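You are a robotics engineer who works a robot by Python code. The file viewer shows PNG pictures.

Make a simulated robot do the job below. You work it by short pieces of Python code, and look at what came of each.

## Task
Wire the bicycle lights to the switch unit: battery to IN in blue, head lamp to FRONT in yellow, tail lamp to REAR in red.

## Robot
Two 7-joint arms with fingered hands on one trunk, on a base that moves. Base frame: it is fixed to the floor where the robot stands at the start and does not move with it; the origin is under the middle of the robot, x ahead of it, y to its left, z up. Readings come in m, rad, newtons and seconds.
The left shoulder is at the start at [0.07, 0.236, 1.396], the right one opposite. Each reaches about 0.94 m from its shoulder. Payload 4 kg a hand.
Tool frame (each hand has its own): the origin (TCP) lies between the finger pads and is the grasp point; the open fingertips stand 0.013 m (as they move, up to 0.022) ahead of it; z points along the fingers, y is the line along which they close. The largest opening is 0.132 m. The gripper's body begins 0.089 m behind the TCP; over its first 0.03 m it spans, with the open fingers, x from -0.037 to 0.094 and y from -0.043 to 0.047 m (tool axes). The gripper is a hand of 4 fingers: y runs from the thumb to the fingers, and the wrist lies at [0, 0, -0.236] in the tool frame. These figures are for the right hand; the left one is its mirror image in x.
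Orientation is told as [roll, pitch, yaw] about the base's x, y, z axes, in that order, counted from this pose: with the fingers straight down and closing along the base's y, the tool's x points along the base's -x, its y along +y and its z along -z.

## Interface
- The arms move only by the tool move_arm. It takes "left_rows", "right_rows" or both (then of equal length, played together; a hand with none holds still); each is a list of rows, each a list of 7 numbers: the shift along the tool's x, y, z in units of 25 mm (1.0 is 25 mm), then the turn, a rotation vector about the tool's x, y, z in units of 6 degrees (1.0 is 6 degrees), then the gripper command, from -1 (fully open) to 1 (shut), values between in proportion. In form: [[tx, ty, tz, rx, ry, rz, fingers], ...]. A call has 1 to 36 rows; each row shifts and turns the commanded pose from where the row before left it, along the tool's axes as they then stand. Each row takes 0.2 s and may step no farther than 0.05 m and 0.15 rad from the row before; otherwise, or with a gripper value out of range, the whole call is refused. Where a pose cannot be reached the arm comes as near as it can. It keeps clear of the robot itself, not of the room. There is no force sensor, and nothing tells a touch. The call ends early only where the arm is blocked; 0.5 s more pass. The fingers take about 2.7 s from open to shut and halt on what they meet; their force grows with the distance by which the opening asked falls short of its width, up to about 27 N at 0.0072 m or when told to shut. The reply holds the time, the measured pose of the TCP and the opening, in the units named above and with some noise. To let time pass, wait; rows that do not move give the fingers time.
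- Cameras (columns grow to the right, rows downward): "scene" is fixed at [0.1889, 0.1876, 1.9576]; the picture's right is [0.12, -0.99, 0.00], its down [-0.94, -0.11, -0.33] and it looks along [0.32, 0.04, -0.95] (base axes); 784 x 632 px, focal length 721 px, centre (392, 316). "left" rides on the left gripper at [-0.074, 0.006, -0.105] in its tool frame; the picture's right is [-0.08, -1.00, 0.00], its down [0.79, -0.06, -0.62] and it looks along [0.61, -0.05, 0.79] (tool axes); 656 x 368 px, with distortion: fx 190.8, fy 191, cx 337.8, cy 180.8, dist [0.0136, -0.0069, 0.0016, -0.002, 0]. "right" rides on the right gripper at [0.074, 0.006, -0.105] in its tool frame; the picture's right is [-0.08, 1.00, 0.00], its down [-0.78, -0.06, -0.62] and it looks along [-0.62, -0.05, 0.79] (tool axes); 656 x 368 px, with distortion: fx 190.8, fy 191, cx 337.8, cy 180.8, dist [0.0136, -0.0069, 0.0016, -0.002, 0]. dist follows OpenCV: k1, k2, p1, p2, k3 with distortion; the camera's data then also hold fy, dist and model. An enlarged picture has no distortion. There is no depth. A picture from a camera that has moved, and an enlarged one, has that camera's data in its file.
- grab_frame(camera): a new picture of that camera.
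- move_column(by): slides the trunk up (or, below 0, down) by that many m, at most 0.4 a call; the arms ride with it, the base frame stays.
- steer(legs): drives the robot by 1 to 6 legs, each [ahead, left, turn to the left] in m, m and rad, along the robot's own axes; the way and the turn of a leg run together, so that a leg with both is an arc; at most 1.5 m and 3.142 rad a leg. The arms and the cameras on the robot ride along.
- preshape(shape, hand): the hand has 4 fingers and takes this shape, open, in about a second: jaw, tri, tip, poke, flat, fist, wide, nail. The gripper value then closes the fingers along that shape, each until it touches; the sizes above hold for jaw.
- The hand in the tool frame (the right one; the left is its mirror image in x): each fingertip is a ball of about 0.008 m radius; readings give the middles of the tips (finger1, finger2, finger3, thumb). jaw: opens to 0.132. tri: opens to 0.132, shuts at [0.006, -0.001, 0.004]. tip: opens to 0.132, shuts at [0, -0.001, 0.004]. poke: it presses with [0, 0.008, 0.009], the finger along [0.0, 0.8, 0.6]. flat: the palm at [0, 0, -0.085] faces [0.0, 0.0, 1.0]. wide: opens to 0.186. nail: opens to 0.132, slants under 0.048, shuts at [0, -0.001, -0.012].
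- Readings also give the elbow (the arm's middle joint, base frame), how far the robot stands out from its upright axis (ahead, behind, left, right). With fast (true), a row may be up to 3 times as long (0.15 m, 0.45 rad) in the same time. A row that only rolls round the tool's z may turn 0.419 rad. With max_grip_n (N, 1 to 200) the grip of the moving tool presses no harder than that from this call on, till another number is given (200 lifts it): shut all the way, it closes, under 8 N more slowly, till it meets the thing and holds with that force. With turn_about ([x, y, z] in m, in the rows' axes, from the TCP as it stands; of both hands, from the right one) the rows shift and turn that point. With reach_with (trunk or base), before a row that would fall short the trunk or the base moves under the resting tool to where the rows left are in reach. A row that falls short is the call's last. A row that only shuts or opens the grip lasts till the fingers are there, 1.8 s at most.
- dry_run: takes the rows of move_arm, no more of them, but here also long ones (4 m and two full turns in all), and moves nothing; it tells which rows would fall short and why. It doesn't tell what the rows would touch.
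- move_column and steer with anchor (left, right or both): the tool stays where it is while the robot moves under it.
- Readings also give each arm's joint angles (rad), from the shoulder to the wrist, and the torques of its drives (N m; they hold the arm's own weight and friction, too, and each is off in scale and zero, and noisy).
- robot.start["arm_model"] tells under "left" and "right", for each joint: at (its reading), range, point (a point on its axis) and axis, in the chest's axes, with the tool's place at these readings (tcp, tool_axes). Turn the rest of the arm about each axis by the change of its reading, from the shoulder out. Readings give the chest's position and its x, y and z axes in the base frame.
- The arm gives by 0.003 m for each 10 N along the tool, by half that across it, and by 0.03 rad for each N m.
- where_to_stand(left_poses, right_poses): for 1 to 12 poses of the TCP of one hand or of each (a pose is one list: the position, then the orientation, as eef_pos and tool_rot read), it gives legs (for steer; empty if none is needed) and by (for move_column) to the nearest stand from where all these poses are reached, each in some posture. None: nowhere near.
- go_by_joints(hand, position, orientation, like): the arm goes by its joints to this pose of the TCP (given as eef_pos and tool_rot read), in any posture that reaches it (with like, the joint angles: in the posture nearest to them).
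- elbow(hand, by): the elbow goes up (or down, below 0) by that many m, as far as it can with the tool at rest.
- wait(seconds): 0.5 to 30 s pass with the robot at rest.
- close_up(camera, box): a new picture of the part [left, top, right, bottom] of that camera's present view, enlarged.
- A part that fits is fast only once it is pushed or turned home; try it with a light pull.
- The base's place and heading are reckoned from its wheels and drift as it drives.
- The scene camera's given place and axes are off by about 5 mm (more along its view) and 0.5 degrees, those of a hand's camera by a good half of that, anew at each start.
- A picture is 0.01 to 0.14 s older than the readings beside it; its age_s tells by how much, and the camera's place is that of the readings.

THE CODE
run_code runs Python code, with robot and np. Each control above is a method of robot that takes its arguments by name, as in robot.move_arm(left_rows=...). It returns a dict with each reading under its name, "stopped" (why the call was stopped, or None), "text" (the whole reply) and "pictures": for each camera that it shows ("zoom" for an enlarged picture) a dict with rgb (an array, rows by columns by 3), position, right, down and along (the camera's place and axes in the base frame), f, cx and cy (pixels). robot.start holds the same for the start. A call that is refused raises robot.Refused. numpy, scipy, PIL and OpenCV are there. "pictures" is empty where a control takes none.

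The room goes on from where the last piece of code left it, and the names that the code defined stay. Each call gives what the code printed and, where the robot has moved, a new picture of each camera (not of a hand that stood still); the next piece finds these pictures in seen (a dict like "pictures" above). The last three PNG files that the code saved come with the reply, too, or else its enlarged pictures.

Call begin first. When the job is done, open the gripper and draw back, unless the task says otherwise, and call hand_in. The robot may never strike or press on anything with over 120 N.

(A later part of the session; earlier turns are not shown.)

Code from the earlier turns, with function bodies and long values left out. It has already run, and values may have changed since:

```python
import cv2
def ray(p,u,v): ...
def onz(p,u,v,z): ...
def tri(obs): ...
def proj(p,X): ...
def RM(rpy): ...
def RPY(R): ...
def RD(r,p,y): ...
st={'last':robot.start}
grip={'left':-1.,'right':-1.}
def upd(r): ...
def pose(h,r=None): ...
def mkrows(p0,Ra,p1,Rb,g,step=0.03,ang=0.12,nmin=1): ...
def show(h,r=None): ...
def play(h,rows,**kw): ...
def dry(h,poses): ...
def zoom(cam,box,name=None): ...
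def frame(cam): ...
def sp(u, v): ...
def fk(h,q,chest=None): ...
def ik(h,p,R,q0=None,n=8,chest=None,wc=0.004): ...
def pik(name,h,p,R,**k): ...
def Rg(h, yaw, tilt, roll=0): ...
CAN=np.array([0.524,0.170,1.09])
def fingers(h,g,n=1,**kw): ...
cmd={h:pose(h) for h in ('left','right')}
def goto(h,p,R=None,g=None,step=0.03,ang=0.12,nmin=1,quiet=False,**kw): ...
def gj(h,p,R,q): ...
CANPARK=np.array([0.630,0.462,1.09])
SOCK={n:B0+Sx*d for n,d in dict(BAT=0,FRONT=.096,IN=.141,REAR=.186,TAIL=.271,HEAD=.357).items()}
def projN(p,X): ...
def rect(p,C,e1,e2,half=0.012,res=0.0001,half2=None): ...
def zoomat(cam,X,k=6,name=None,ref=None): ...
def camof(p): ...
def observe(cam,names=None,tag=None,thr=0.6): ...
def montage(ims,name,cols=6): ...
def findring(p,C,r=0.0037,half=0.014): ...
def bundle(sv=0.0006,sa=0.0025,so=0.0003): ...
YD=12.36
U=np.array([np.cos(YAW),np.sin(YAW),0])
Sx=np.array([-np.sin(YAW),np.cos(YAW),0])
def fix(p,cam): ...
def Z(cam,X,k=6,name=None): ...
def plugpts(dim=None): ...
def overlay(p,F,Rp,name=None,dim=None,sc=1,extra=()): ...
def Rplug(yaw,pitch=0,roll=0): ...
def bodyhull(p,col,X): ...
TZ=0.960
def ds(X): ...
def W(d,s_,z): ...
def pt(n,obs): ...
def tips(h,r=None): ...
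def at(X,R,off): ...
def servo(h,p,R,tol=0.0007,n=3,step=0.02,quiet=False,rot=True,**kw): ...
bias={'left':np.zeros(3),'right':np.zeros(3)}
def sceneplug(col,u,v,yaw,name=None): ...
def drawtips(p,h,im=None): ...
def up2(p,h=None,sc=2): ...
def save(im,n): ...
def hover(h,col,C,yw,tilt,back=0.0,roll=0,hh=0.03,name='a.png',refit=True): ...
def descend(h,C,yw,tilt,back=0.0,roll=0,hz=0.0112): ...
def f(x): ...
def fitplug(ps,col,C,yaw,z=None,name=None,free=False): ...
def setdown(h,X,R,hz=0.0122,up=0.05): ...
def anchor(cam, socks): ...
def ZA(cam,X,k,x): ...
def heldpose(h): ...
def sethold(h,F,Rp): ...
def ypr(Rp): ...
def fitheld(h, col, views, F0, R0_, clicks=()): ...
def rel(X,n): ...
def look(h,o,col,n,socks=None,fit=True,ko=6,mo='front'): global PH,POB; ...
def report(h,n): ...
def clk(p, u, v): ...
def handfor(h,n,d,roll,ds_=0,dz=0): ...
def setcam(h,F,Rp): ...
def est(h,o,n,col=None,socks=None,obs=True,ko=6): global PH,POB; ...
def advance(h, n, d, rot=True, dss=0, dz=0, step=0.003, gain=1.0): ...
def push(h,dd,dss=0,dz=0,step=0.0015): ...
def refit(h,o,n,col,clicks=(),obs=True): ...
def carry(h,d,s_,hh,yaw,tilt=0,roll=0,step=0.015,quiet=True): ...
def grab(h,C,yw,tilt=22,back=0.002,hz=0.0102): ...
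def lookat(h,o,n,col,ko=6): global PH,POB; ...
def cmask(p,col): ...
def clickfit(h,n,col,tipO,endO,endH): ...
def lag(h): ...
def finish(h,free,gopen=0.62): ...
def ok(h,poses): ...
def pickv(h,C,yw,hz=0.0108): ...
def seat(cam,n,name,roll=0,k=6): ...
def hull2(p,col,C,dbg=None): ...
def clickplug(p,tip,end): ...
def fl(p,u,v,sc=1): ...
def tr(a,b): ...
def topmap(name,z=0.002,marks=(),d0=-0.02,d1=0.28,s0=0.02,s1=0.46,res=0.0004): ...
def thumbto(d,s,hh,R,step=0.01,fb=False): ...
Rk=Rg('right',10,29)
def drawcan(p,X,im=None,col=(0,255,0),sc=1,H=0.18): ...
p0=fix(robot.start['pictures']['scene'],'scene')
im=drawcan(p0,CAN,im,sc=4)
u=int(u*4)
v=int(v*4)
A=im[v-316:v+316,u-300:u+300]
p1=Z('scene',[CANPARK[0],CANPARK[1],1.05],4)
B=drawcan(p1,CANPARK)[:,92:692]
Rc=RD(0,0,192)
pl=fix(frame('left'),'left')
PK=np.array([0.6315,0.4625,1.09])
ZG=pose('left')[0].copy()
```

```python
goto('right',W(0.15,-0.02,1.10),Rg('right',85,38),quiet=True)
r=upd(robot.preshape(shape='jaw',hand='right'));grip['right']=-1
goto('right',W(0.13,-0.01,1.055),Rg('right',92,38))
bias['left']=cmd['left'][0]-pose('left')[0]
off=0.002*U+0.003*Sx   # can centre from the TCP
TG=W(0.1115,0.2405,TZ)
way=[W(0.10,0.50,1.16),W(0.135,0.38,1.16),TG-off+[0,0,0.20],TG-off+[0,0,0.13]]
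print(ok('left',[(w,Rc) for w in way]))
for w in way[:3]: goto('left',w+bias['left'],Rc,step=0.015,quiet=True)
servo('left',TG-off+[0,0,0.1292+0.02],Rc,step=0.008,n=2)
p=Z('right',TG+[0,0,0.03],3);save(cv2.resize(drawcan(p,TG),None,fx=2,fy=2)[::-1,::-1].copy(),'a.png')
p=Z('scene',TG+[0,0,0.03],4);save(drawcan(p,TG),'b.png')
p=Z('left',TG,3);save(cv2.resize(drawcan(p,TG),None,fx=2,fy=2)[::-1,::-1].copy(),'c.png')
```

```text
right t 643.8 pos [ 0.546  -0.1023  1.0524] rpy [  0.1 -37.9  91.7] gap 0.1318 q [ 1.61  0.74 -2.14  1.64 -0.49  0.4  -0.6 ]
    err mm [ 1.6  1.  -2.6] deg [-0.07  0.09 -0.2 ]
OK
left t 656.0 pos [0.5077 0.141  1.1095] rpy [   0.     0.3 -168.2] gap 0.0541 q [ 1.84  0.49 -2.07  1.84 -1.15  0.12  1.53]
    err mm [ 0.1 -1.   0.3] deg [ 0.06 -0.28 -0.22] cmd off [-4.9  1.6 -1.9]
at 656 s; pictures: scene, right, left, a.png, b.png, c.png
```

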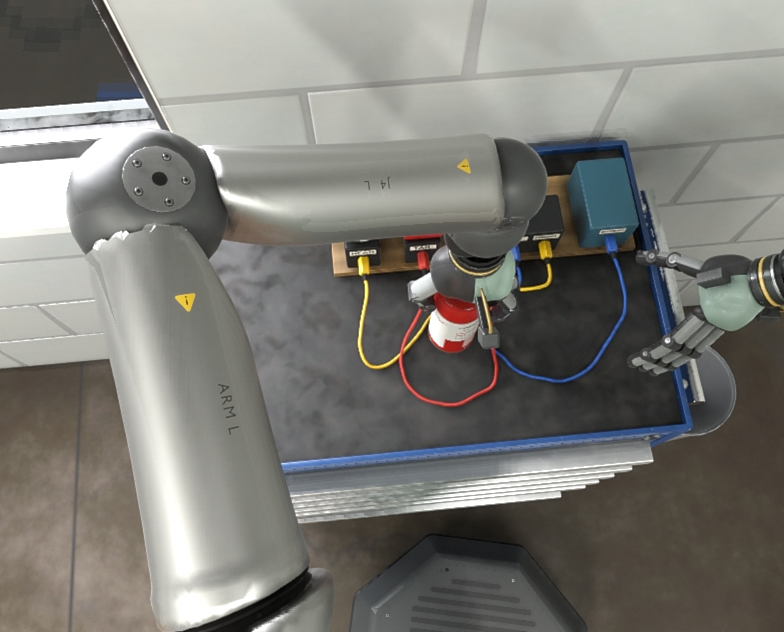

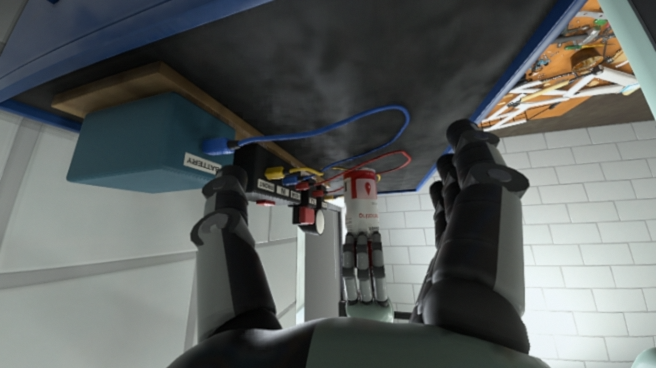

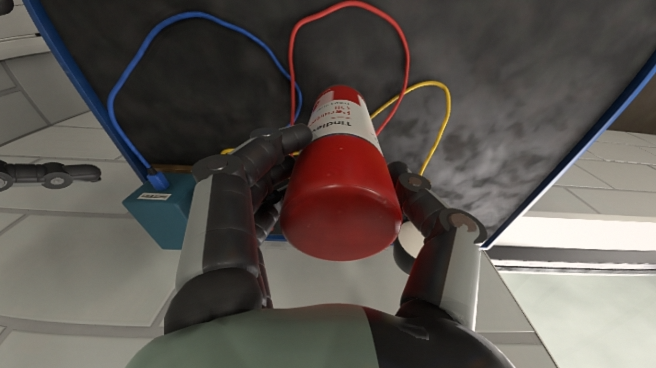

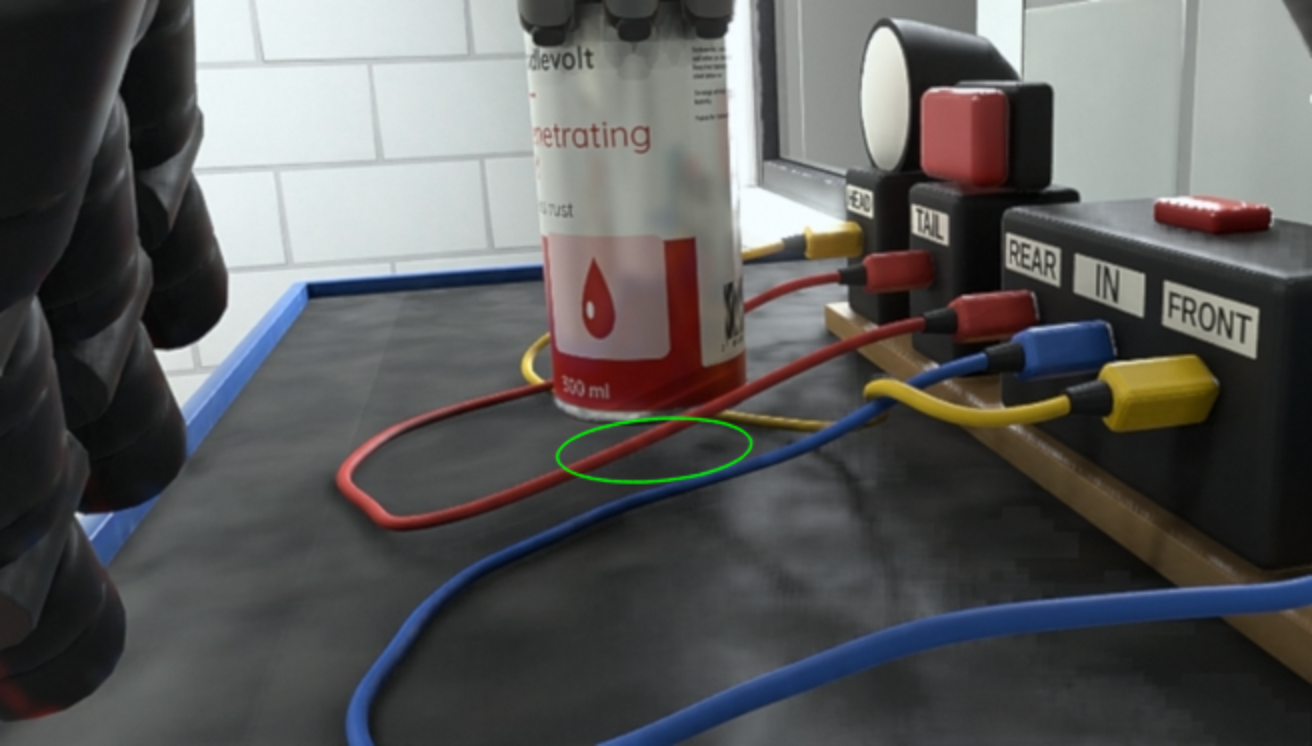

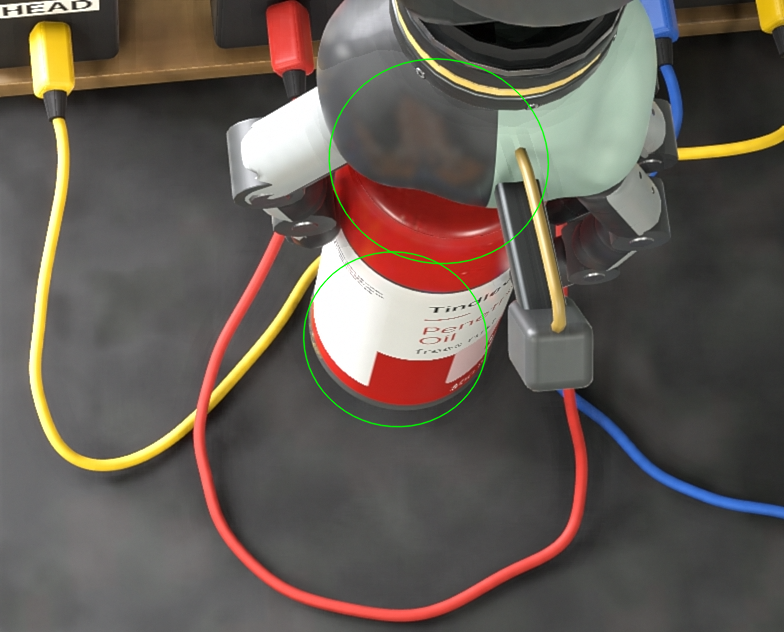

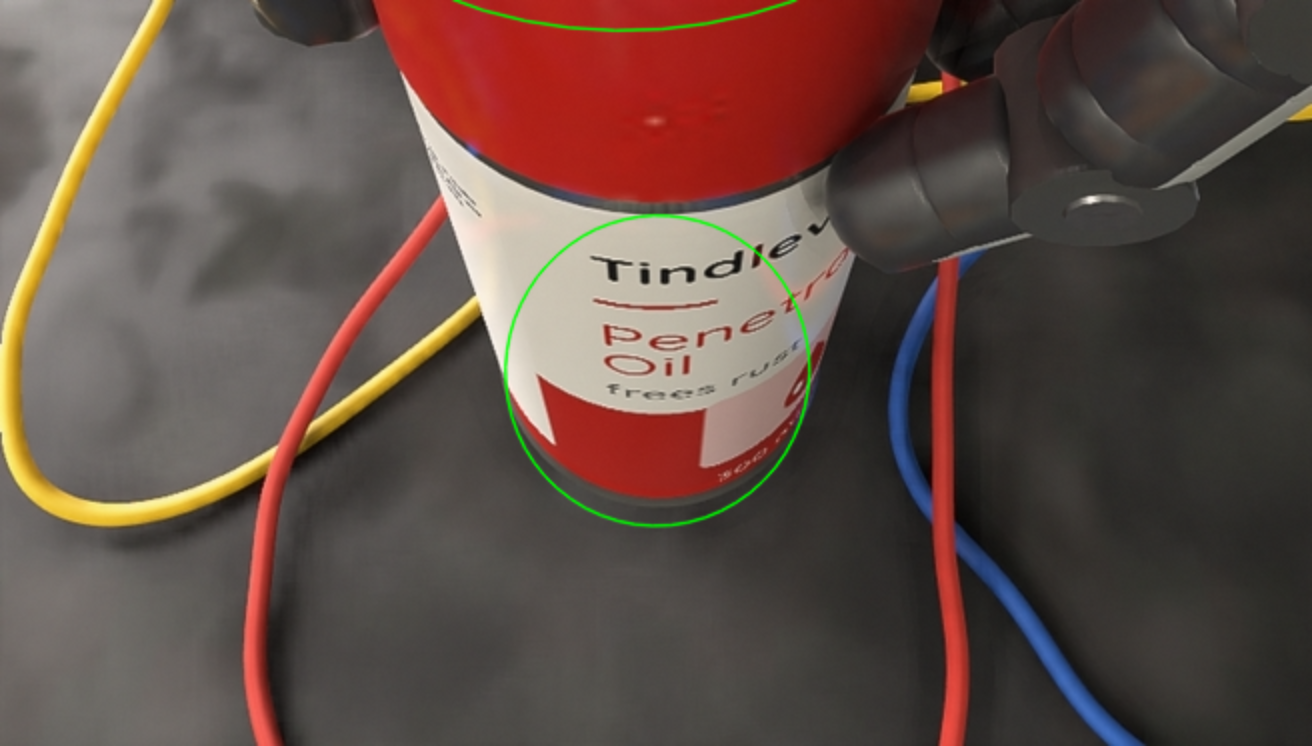

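```python
goto('left',cmd['left'][0]+[0,0,-0.014],step=0.004)
e=ZG[2]-0.0008-pose('left')[0][2]
goto('left',cmd['left'][0]+[0,0,e],step=0.002);lag('left')
p=Z('right',TG+[0,0,0.02],5);save(cv2.resize(drawcan(p,TG),None,fx=2,fy=2)[::-1,::-1].copy(),'a.png')
p=Z('scene',TG+[0,0,0.03],5);save(drawcan(p,TG),'b.png')
```

```text
left t 657.1 pos [0.5065 0.1415 1.0961] rpy [   0.     0.3 -168.2] gap 0.0543 q [ 1.82  0.49 -2.08  1.83 -1.14  0.1   1.52]
    err mm [ 3.8 -2.   2.8] deg [ 0.06 -0.28 -0.22]
left t 658.2 pos [0.5064 0.1416 1.0899] rpy [  -0.1    0.4 -168.2] gap 0.0544 q [ 1.8   0.48 -2.09  1.82 -1.13  0.09  1.51]
    err mm [ 3.7 -1.9  4.3] deg [ 0.14 -0.38 -0.16]
  lag u,s,z [ 3.2 -2.7  4.3] tq [18.38, -0.89, 8.29, -0.79, -0.1, 0.07, -0.04]
at 658 s; pictures: scene, left, a.png, b.png
```

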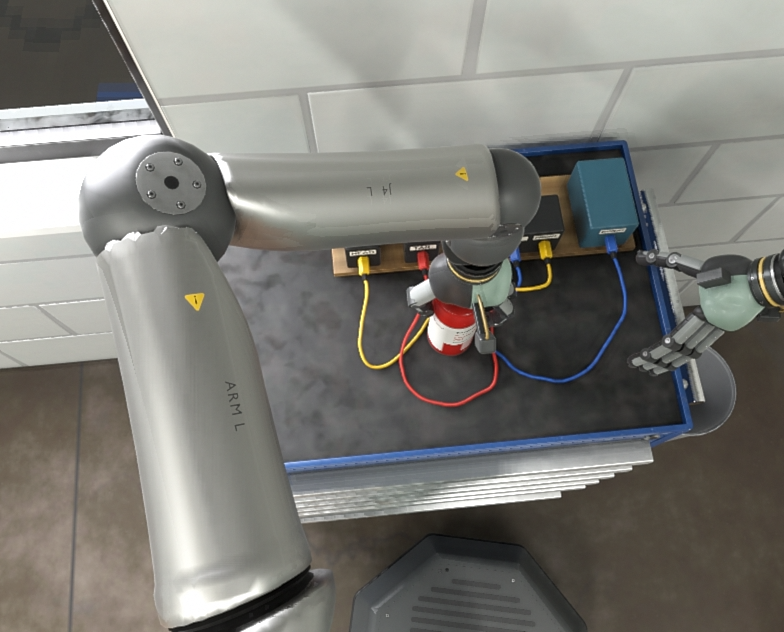

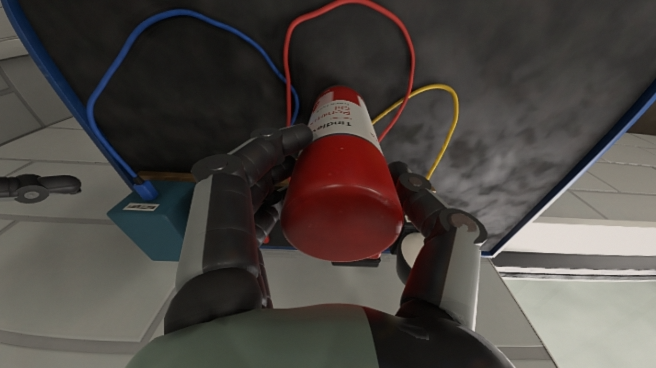

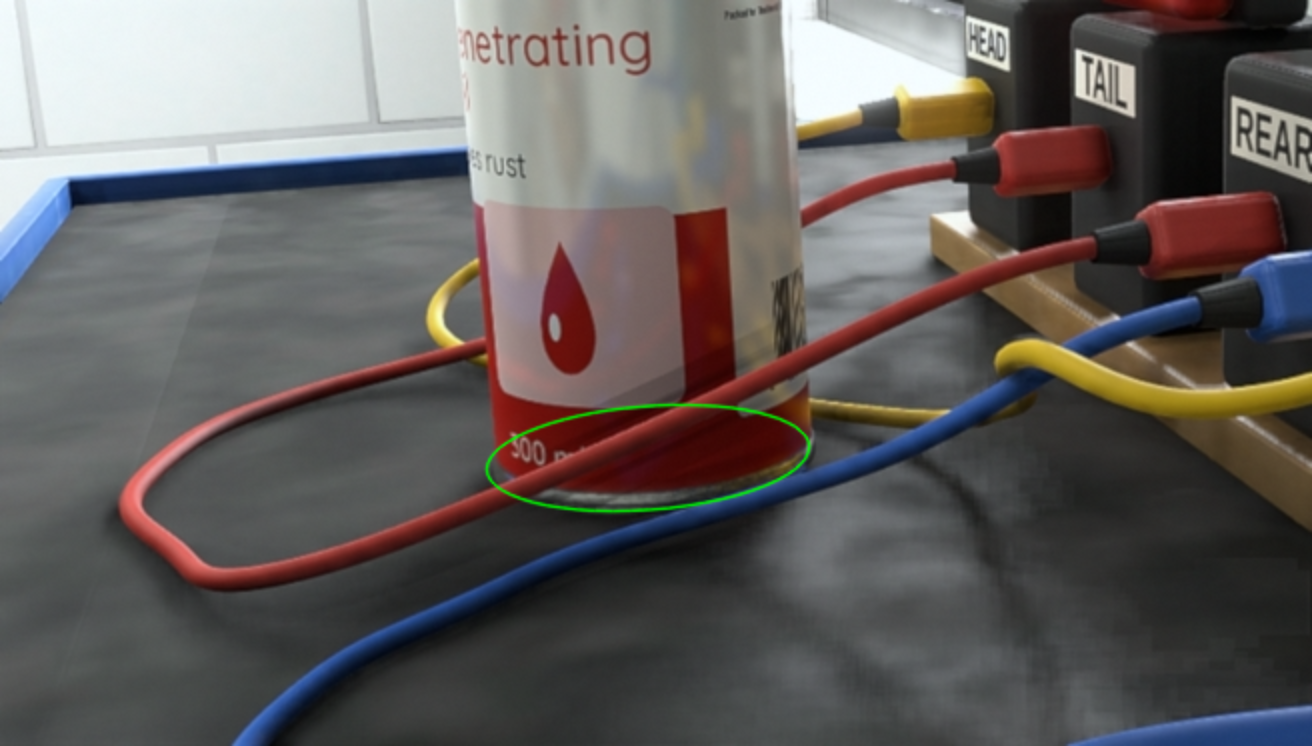

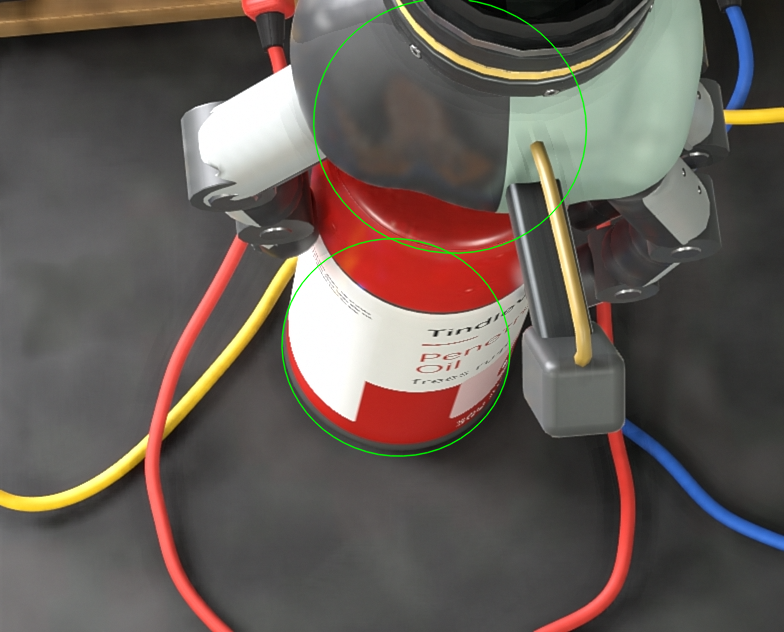

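```python
goto('left',cmd['left'][0]+[0,0,-0.001],nmin=2);lag('left')
fingers('left',-0.3,n=2)
fingers('left',-0.6,n=1)
goto('left',cmd['left'][0]+[0,0,0.12],step=0.012)
goto('left',W(0.20,0.48,1.24),g=-1)
p=Z('right',TG+[0,0,0.05],2.5);save(cv2.resize(drawcan(p,TG),None,fx=2,fy=2)[::-1,::-1].copy(),'a.png')
p=Z('scene',TG+[0,0,0.06],3);save(drawcan(p,W(0.090,0.2635,TZ),drawcan(p,TG),col=(0,255,255)),'b.png')
```

```text
left t 658.9 pos [0.5068 0.1414 1.0895] rpy [  -0.1    0.4 -168.2] gap 0.0546 q [ 1.8   0.48 -2.09  1.82 -1.13  0.09  1.51]
    err mm [ 4.1 -2.1  4.9] deg [ 0.14 -0.38 -0.16]
  lag u,s,z [ 3.6 -3.   4.9] tq [17.91, -2.14, 7.47, -0.41, 0.02, 0.18, -0.04]
left t 660.6 pos [0.5069 0.1416 1.0873] rpy [  -0.2    0.3 -168.2] gap 0.0858 q [ 1.8   0.48 -2.09  1.82 -1.13  0.09  1.51]
  tips [[-0.0235, 0.0503, 0.0048], [0.0, 0.0496, 0.0041], [0.0232, 0.0512, 0.0051], [-0.0002, -0.0542, 0.0044]]
left t 661.6 pos [0.507  0.1416 1.0874] rpy [  -0.2    0.3 -168.2] gap 0.1044 q [ 1.8   0.48 -2.09  1.82 -1.13  0.09  1.51]
  tips [[-0.0233, 0.0606, 0.0058], [0.0001, 0.0613, 0.0059], [0.0233, 0.0598, 0.0052], [0.0, -0.062, 0.0043]]
left t 664.3 pos [0.5066 0.1411 1.207 ] rpy [  -0.2    0.3 -168.2] gap 0.1049 q [ 2.06  0.51 -2.04  1.89 -1.23  0.33  1.55]
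    err mm [ 3.9 -2.4  2.4] deg [ 0.24 -0.3  -0.16]
left t 667.1 pos [0.3732 0.3571 1.2425] rpy [  -0.1    0.3 -168.2] gap 0.1323 q [ 2.63  1.21 -2.42  2.33 -1.48  0.34  1.2 ]
    err mm [ 2.  -3.2  2.5] deg [ 0.13 -0.32 -0.16]
at 667 s; pictures: scene, left, a.png, b.png
```

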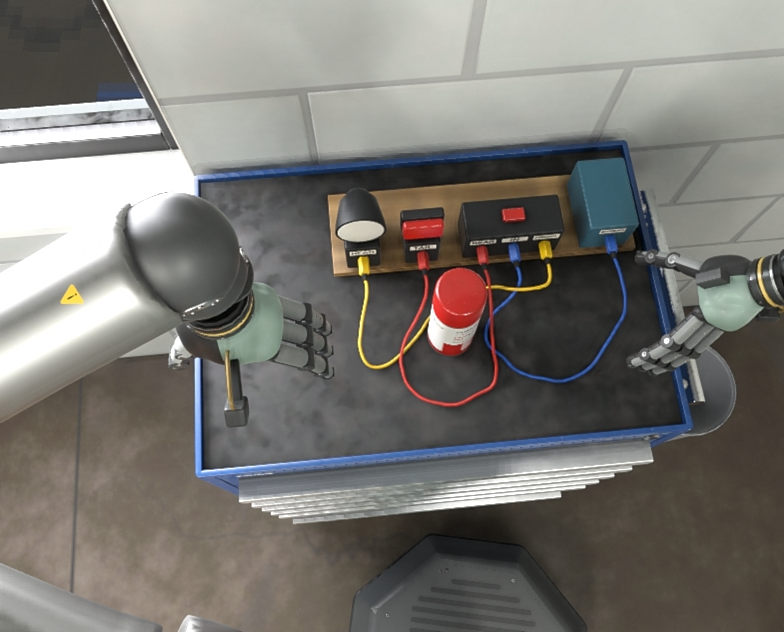

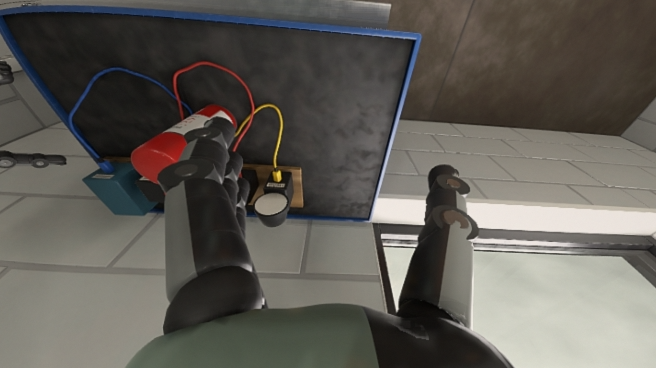

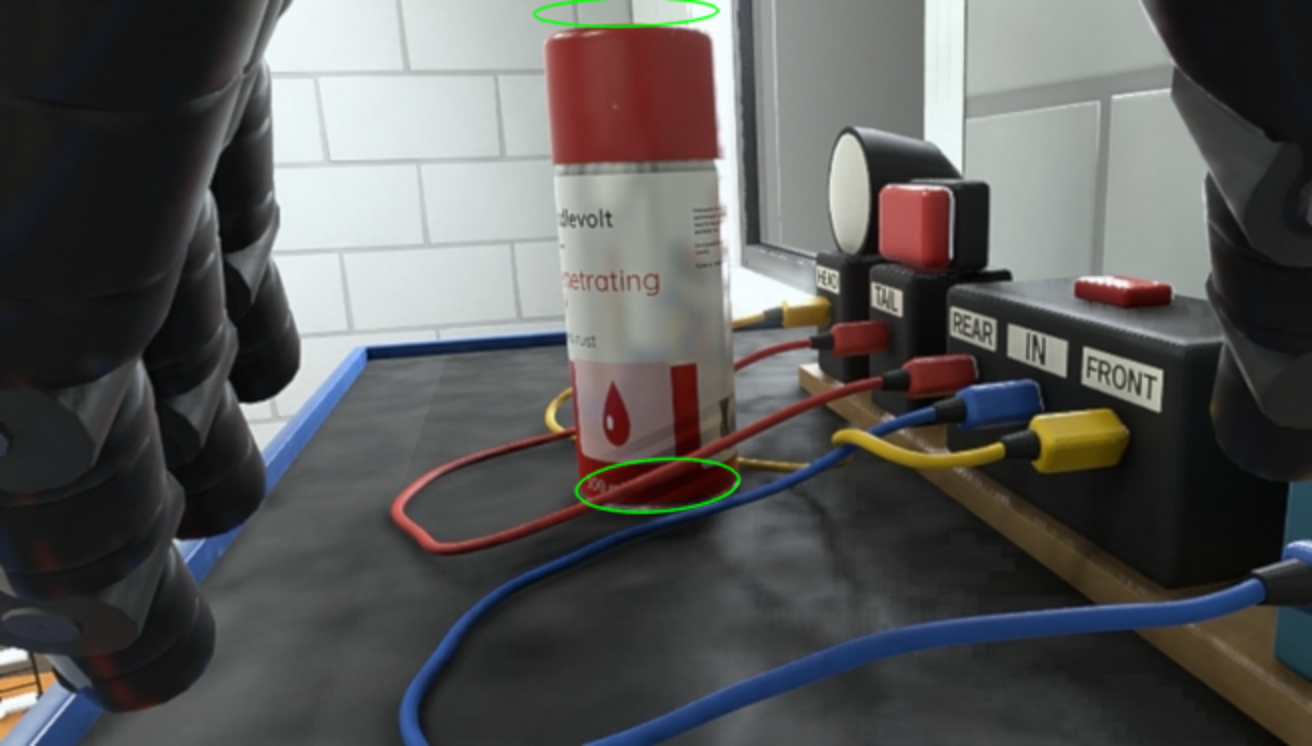

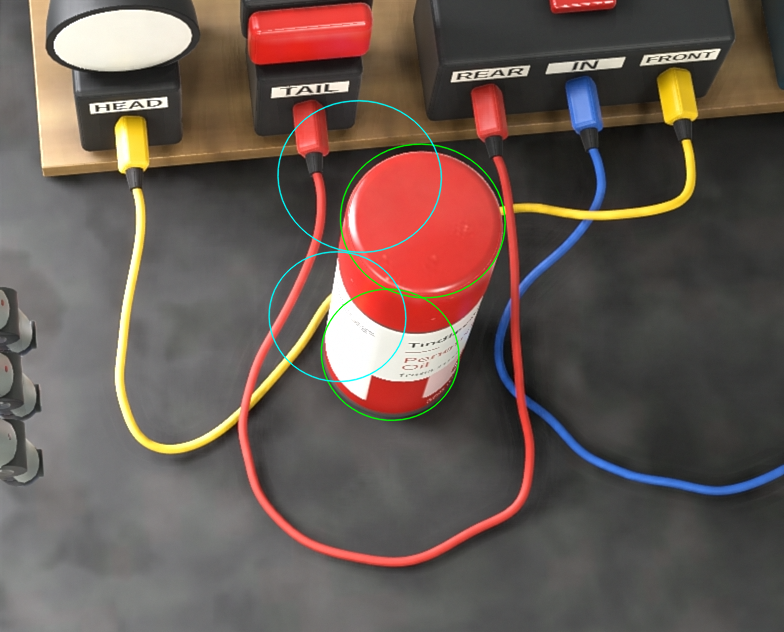

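```python
Ro=Rg('right',YD+90,20)
po=W(0.012,0.0,1.16)
print(ok('right',[(W(0.12,-0.01,1.16),Ro),(po,Ro)]))
goto('right',W(0.12,-0.01,1.16),Ro,quiet=True);goto('right',po,Ro)
ims=[]
for n in SOCK:
    p=Z('right',SOCK[n]-0.01*U,6)
    u,v=proj(p,SOCK[n]-0.01*U);u=int(np.clip(u,130,526));v=int(np.clip(v,90,280))
    im=cv2.resize(p['rgb'][v-90:v+90,u-130:u+130][::-1,::-1],None,fx=1.7,fy=1.7,interpolation=cv2.INTER_CUBIC)
    im=np.clip(255*(im/255.)**0.7,0,255).astype(np.uint8);cv2.putText(im,n,(5,20),0,0.7,(255,255,255),2);ims.append(im)
montage(ims,'a.png',cols=3)
ims=[]
for n in SOCK:
    p=Z('scene',SOCK[n]-0.012*U,6);u,v=proj(p,SOCK[n]-0.012*U);u=int(u);v=int(v)
    ims.append(cv2.resize(overlay(p,SOCK[n],Rplug(YD))[v-110:v+110,u-110:u+110],None,fx=1.7,fy=1.7))
montage(ims,'b.png',cols=3)
```

```text
OK
right t 669.9 pos [ 0.6583 -0.0706  1.1583] rpy [ -0.2 -19.8 102.3] gap 0.1318 q [ 1.86  0.24 -2.22  1.13 -0.85  0.74 -0.71]
    err mm [ 0.7 -2.3 -1.7] deg [-0.14 -0.2  -0.15]
at 670 s; pictures: scene, right, a.png, b.png
```

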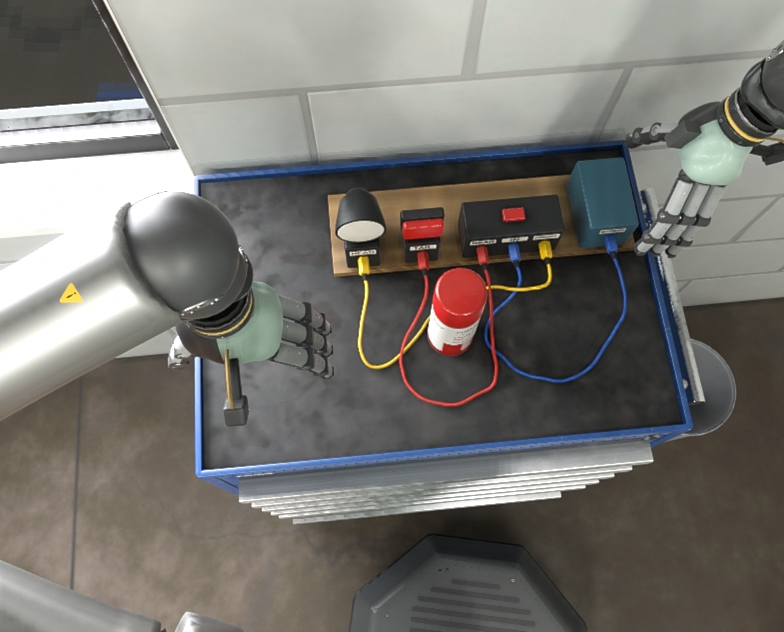

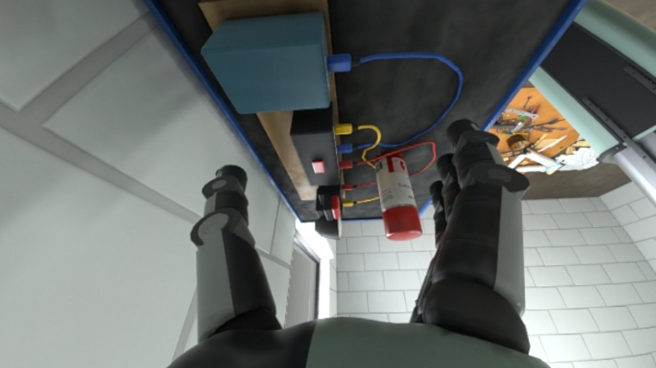

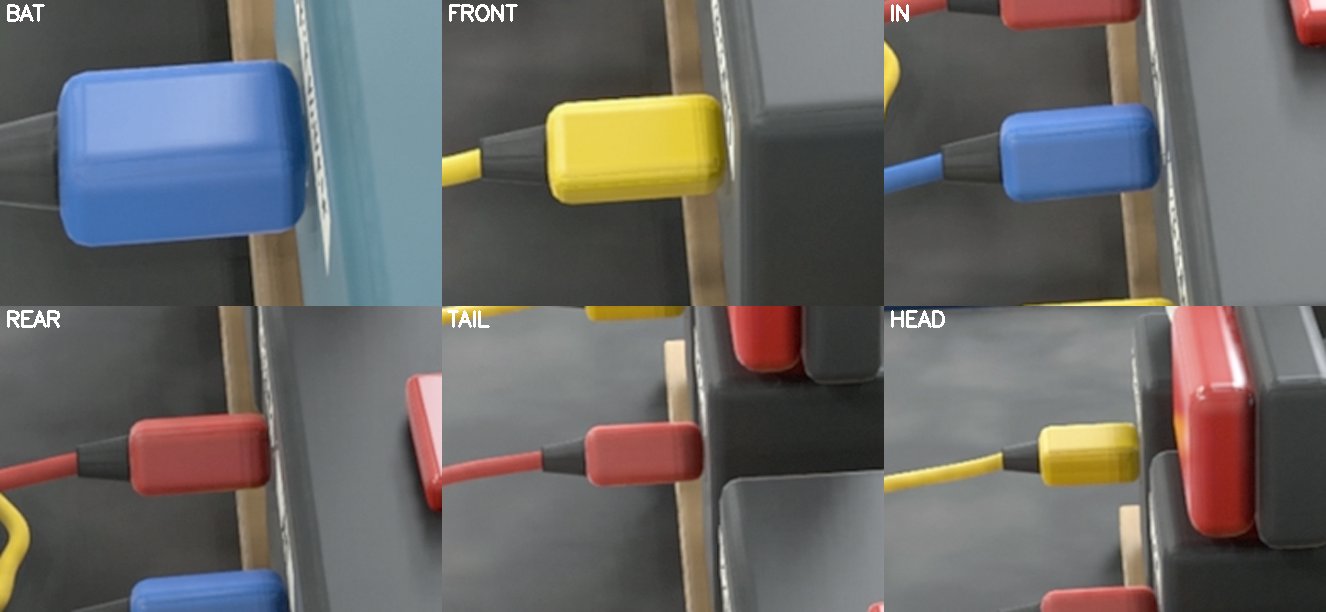

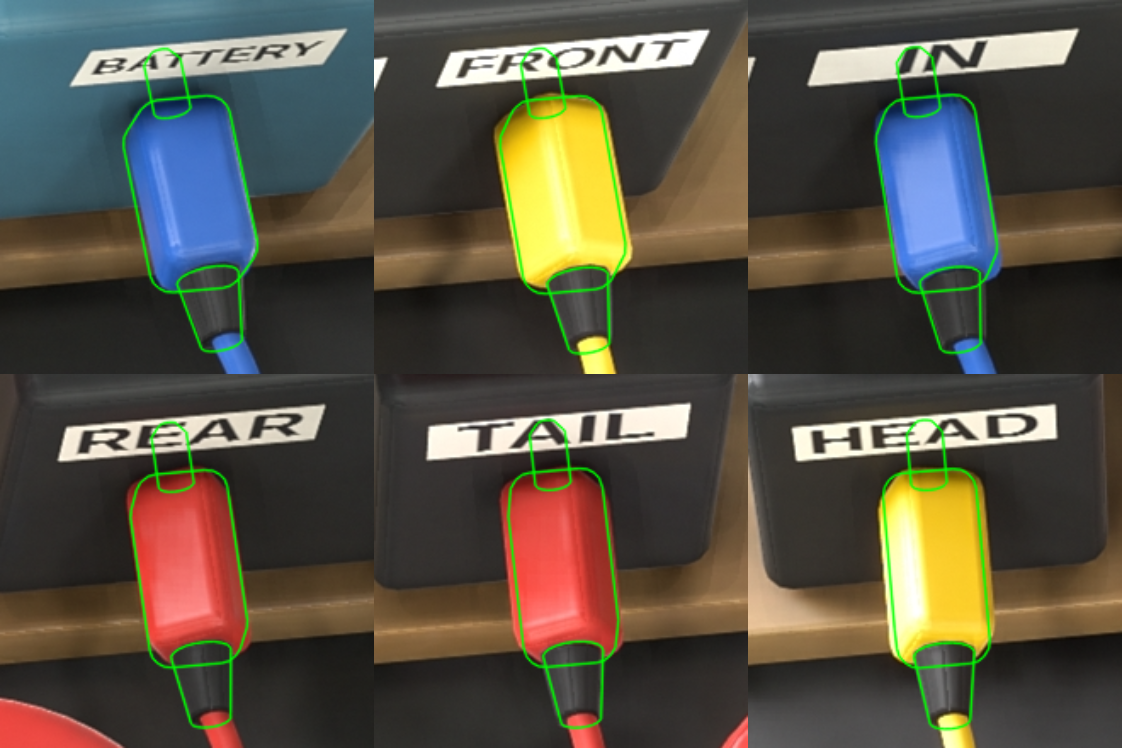

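```python
Rr=Rg('right',45,10)
pr=[0.42,-0.30,1.22]
print(ok('right',[(W(0.15,-0.05,1.22),Ro),(pr,Rr)]))
goto('right',W(0.15,-0.05,1.22),Ro,quiet=True);goto('right',pr,Rr,g=-1)
pl_=[0.37,0.45,1.26]
print(ok('left',[(pl_,Rc)]))
goto('left',pl_,Rc,g=-1)
upd(robot.wait(seconds=3))
a=robot.start['pictures']['scene']['rgb'][120:530,170:750];b=frame('scene')['rgb'][120:530,170:750]
save(np.hstack([a,b]),'a.png')
```

```text
OK
right t 674.5 pos [ 0.4207 -0.3016  1.2159] rpy [ -0.2 -10.2  44.9] gap 0.1318 q [ 2.28  1.23 -2.13  2.31 -1.33  0.19  0.28]
    err mm [ 0.7 -1.6 -4.1] deg [ 0.02 -0.26 -0.17]
left hand would fall short: row 1, 2, 3 (row 1: joint 3, 5 at its end (1 is at the shoulder); short by 0.012 m and 0.0 rad; anothe
left t 675.2 pos [0.3745 0.3755 1.247 ] rpy [  -0.1    0.3 -168.2] gap 0.1323 q [ 2.74  1.22 -2.55  2.29 -1.47  0.35  1.12]
    err mm [  4.5 -74.5 -13. ] deg [ 0.17 -0.26 -0.22]
at 678 s; pictures: scene, right, left, a.png
```

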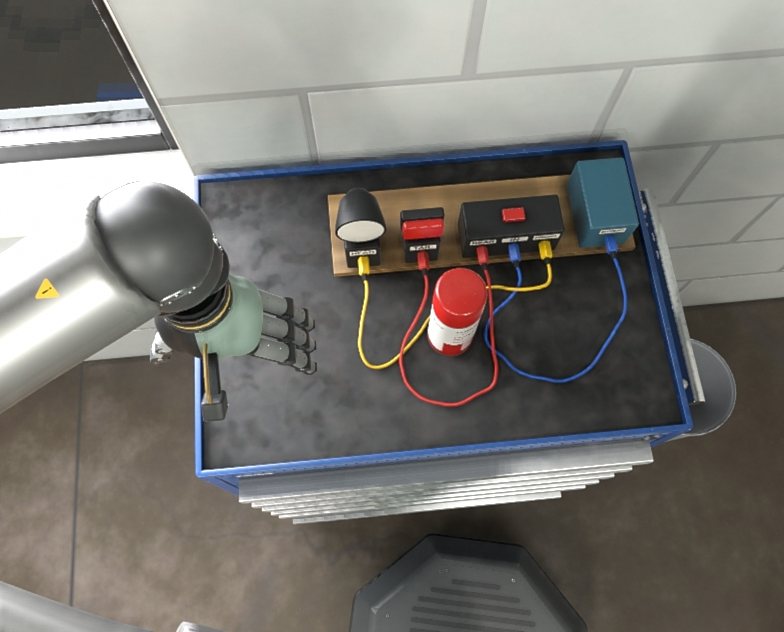

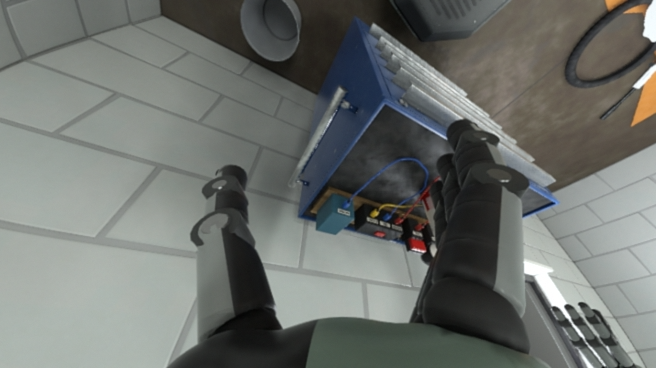

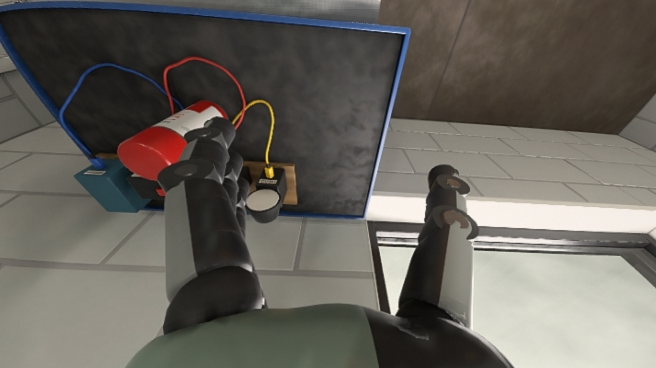

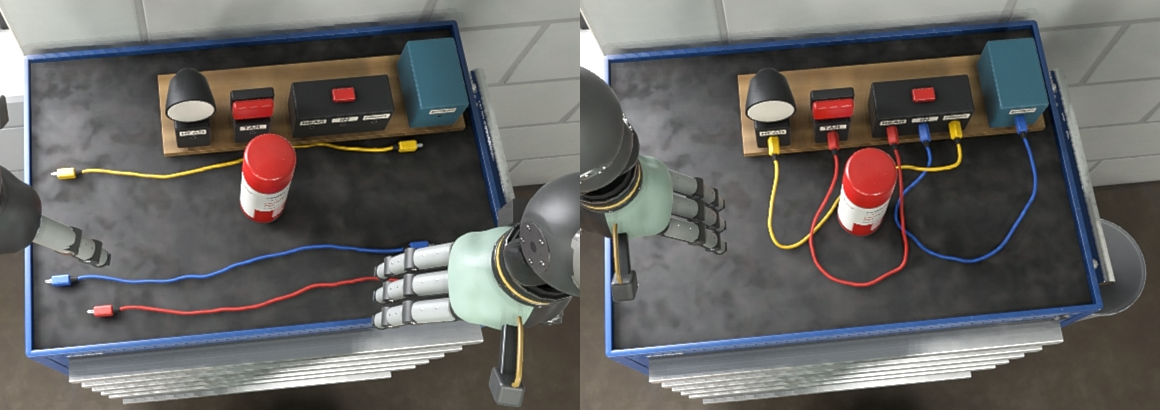

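Request:
hand_in()

```text
Handed in.
```

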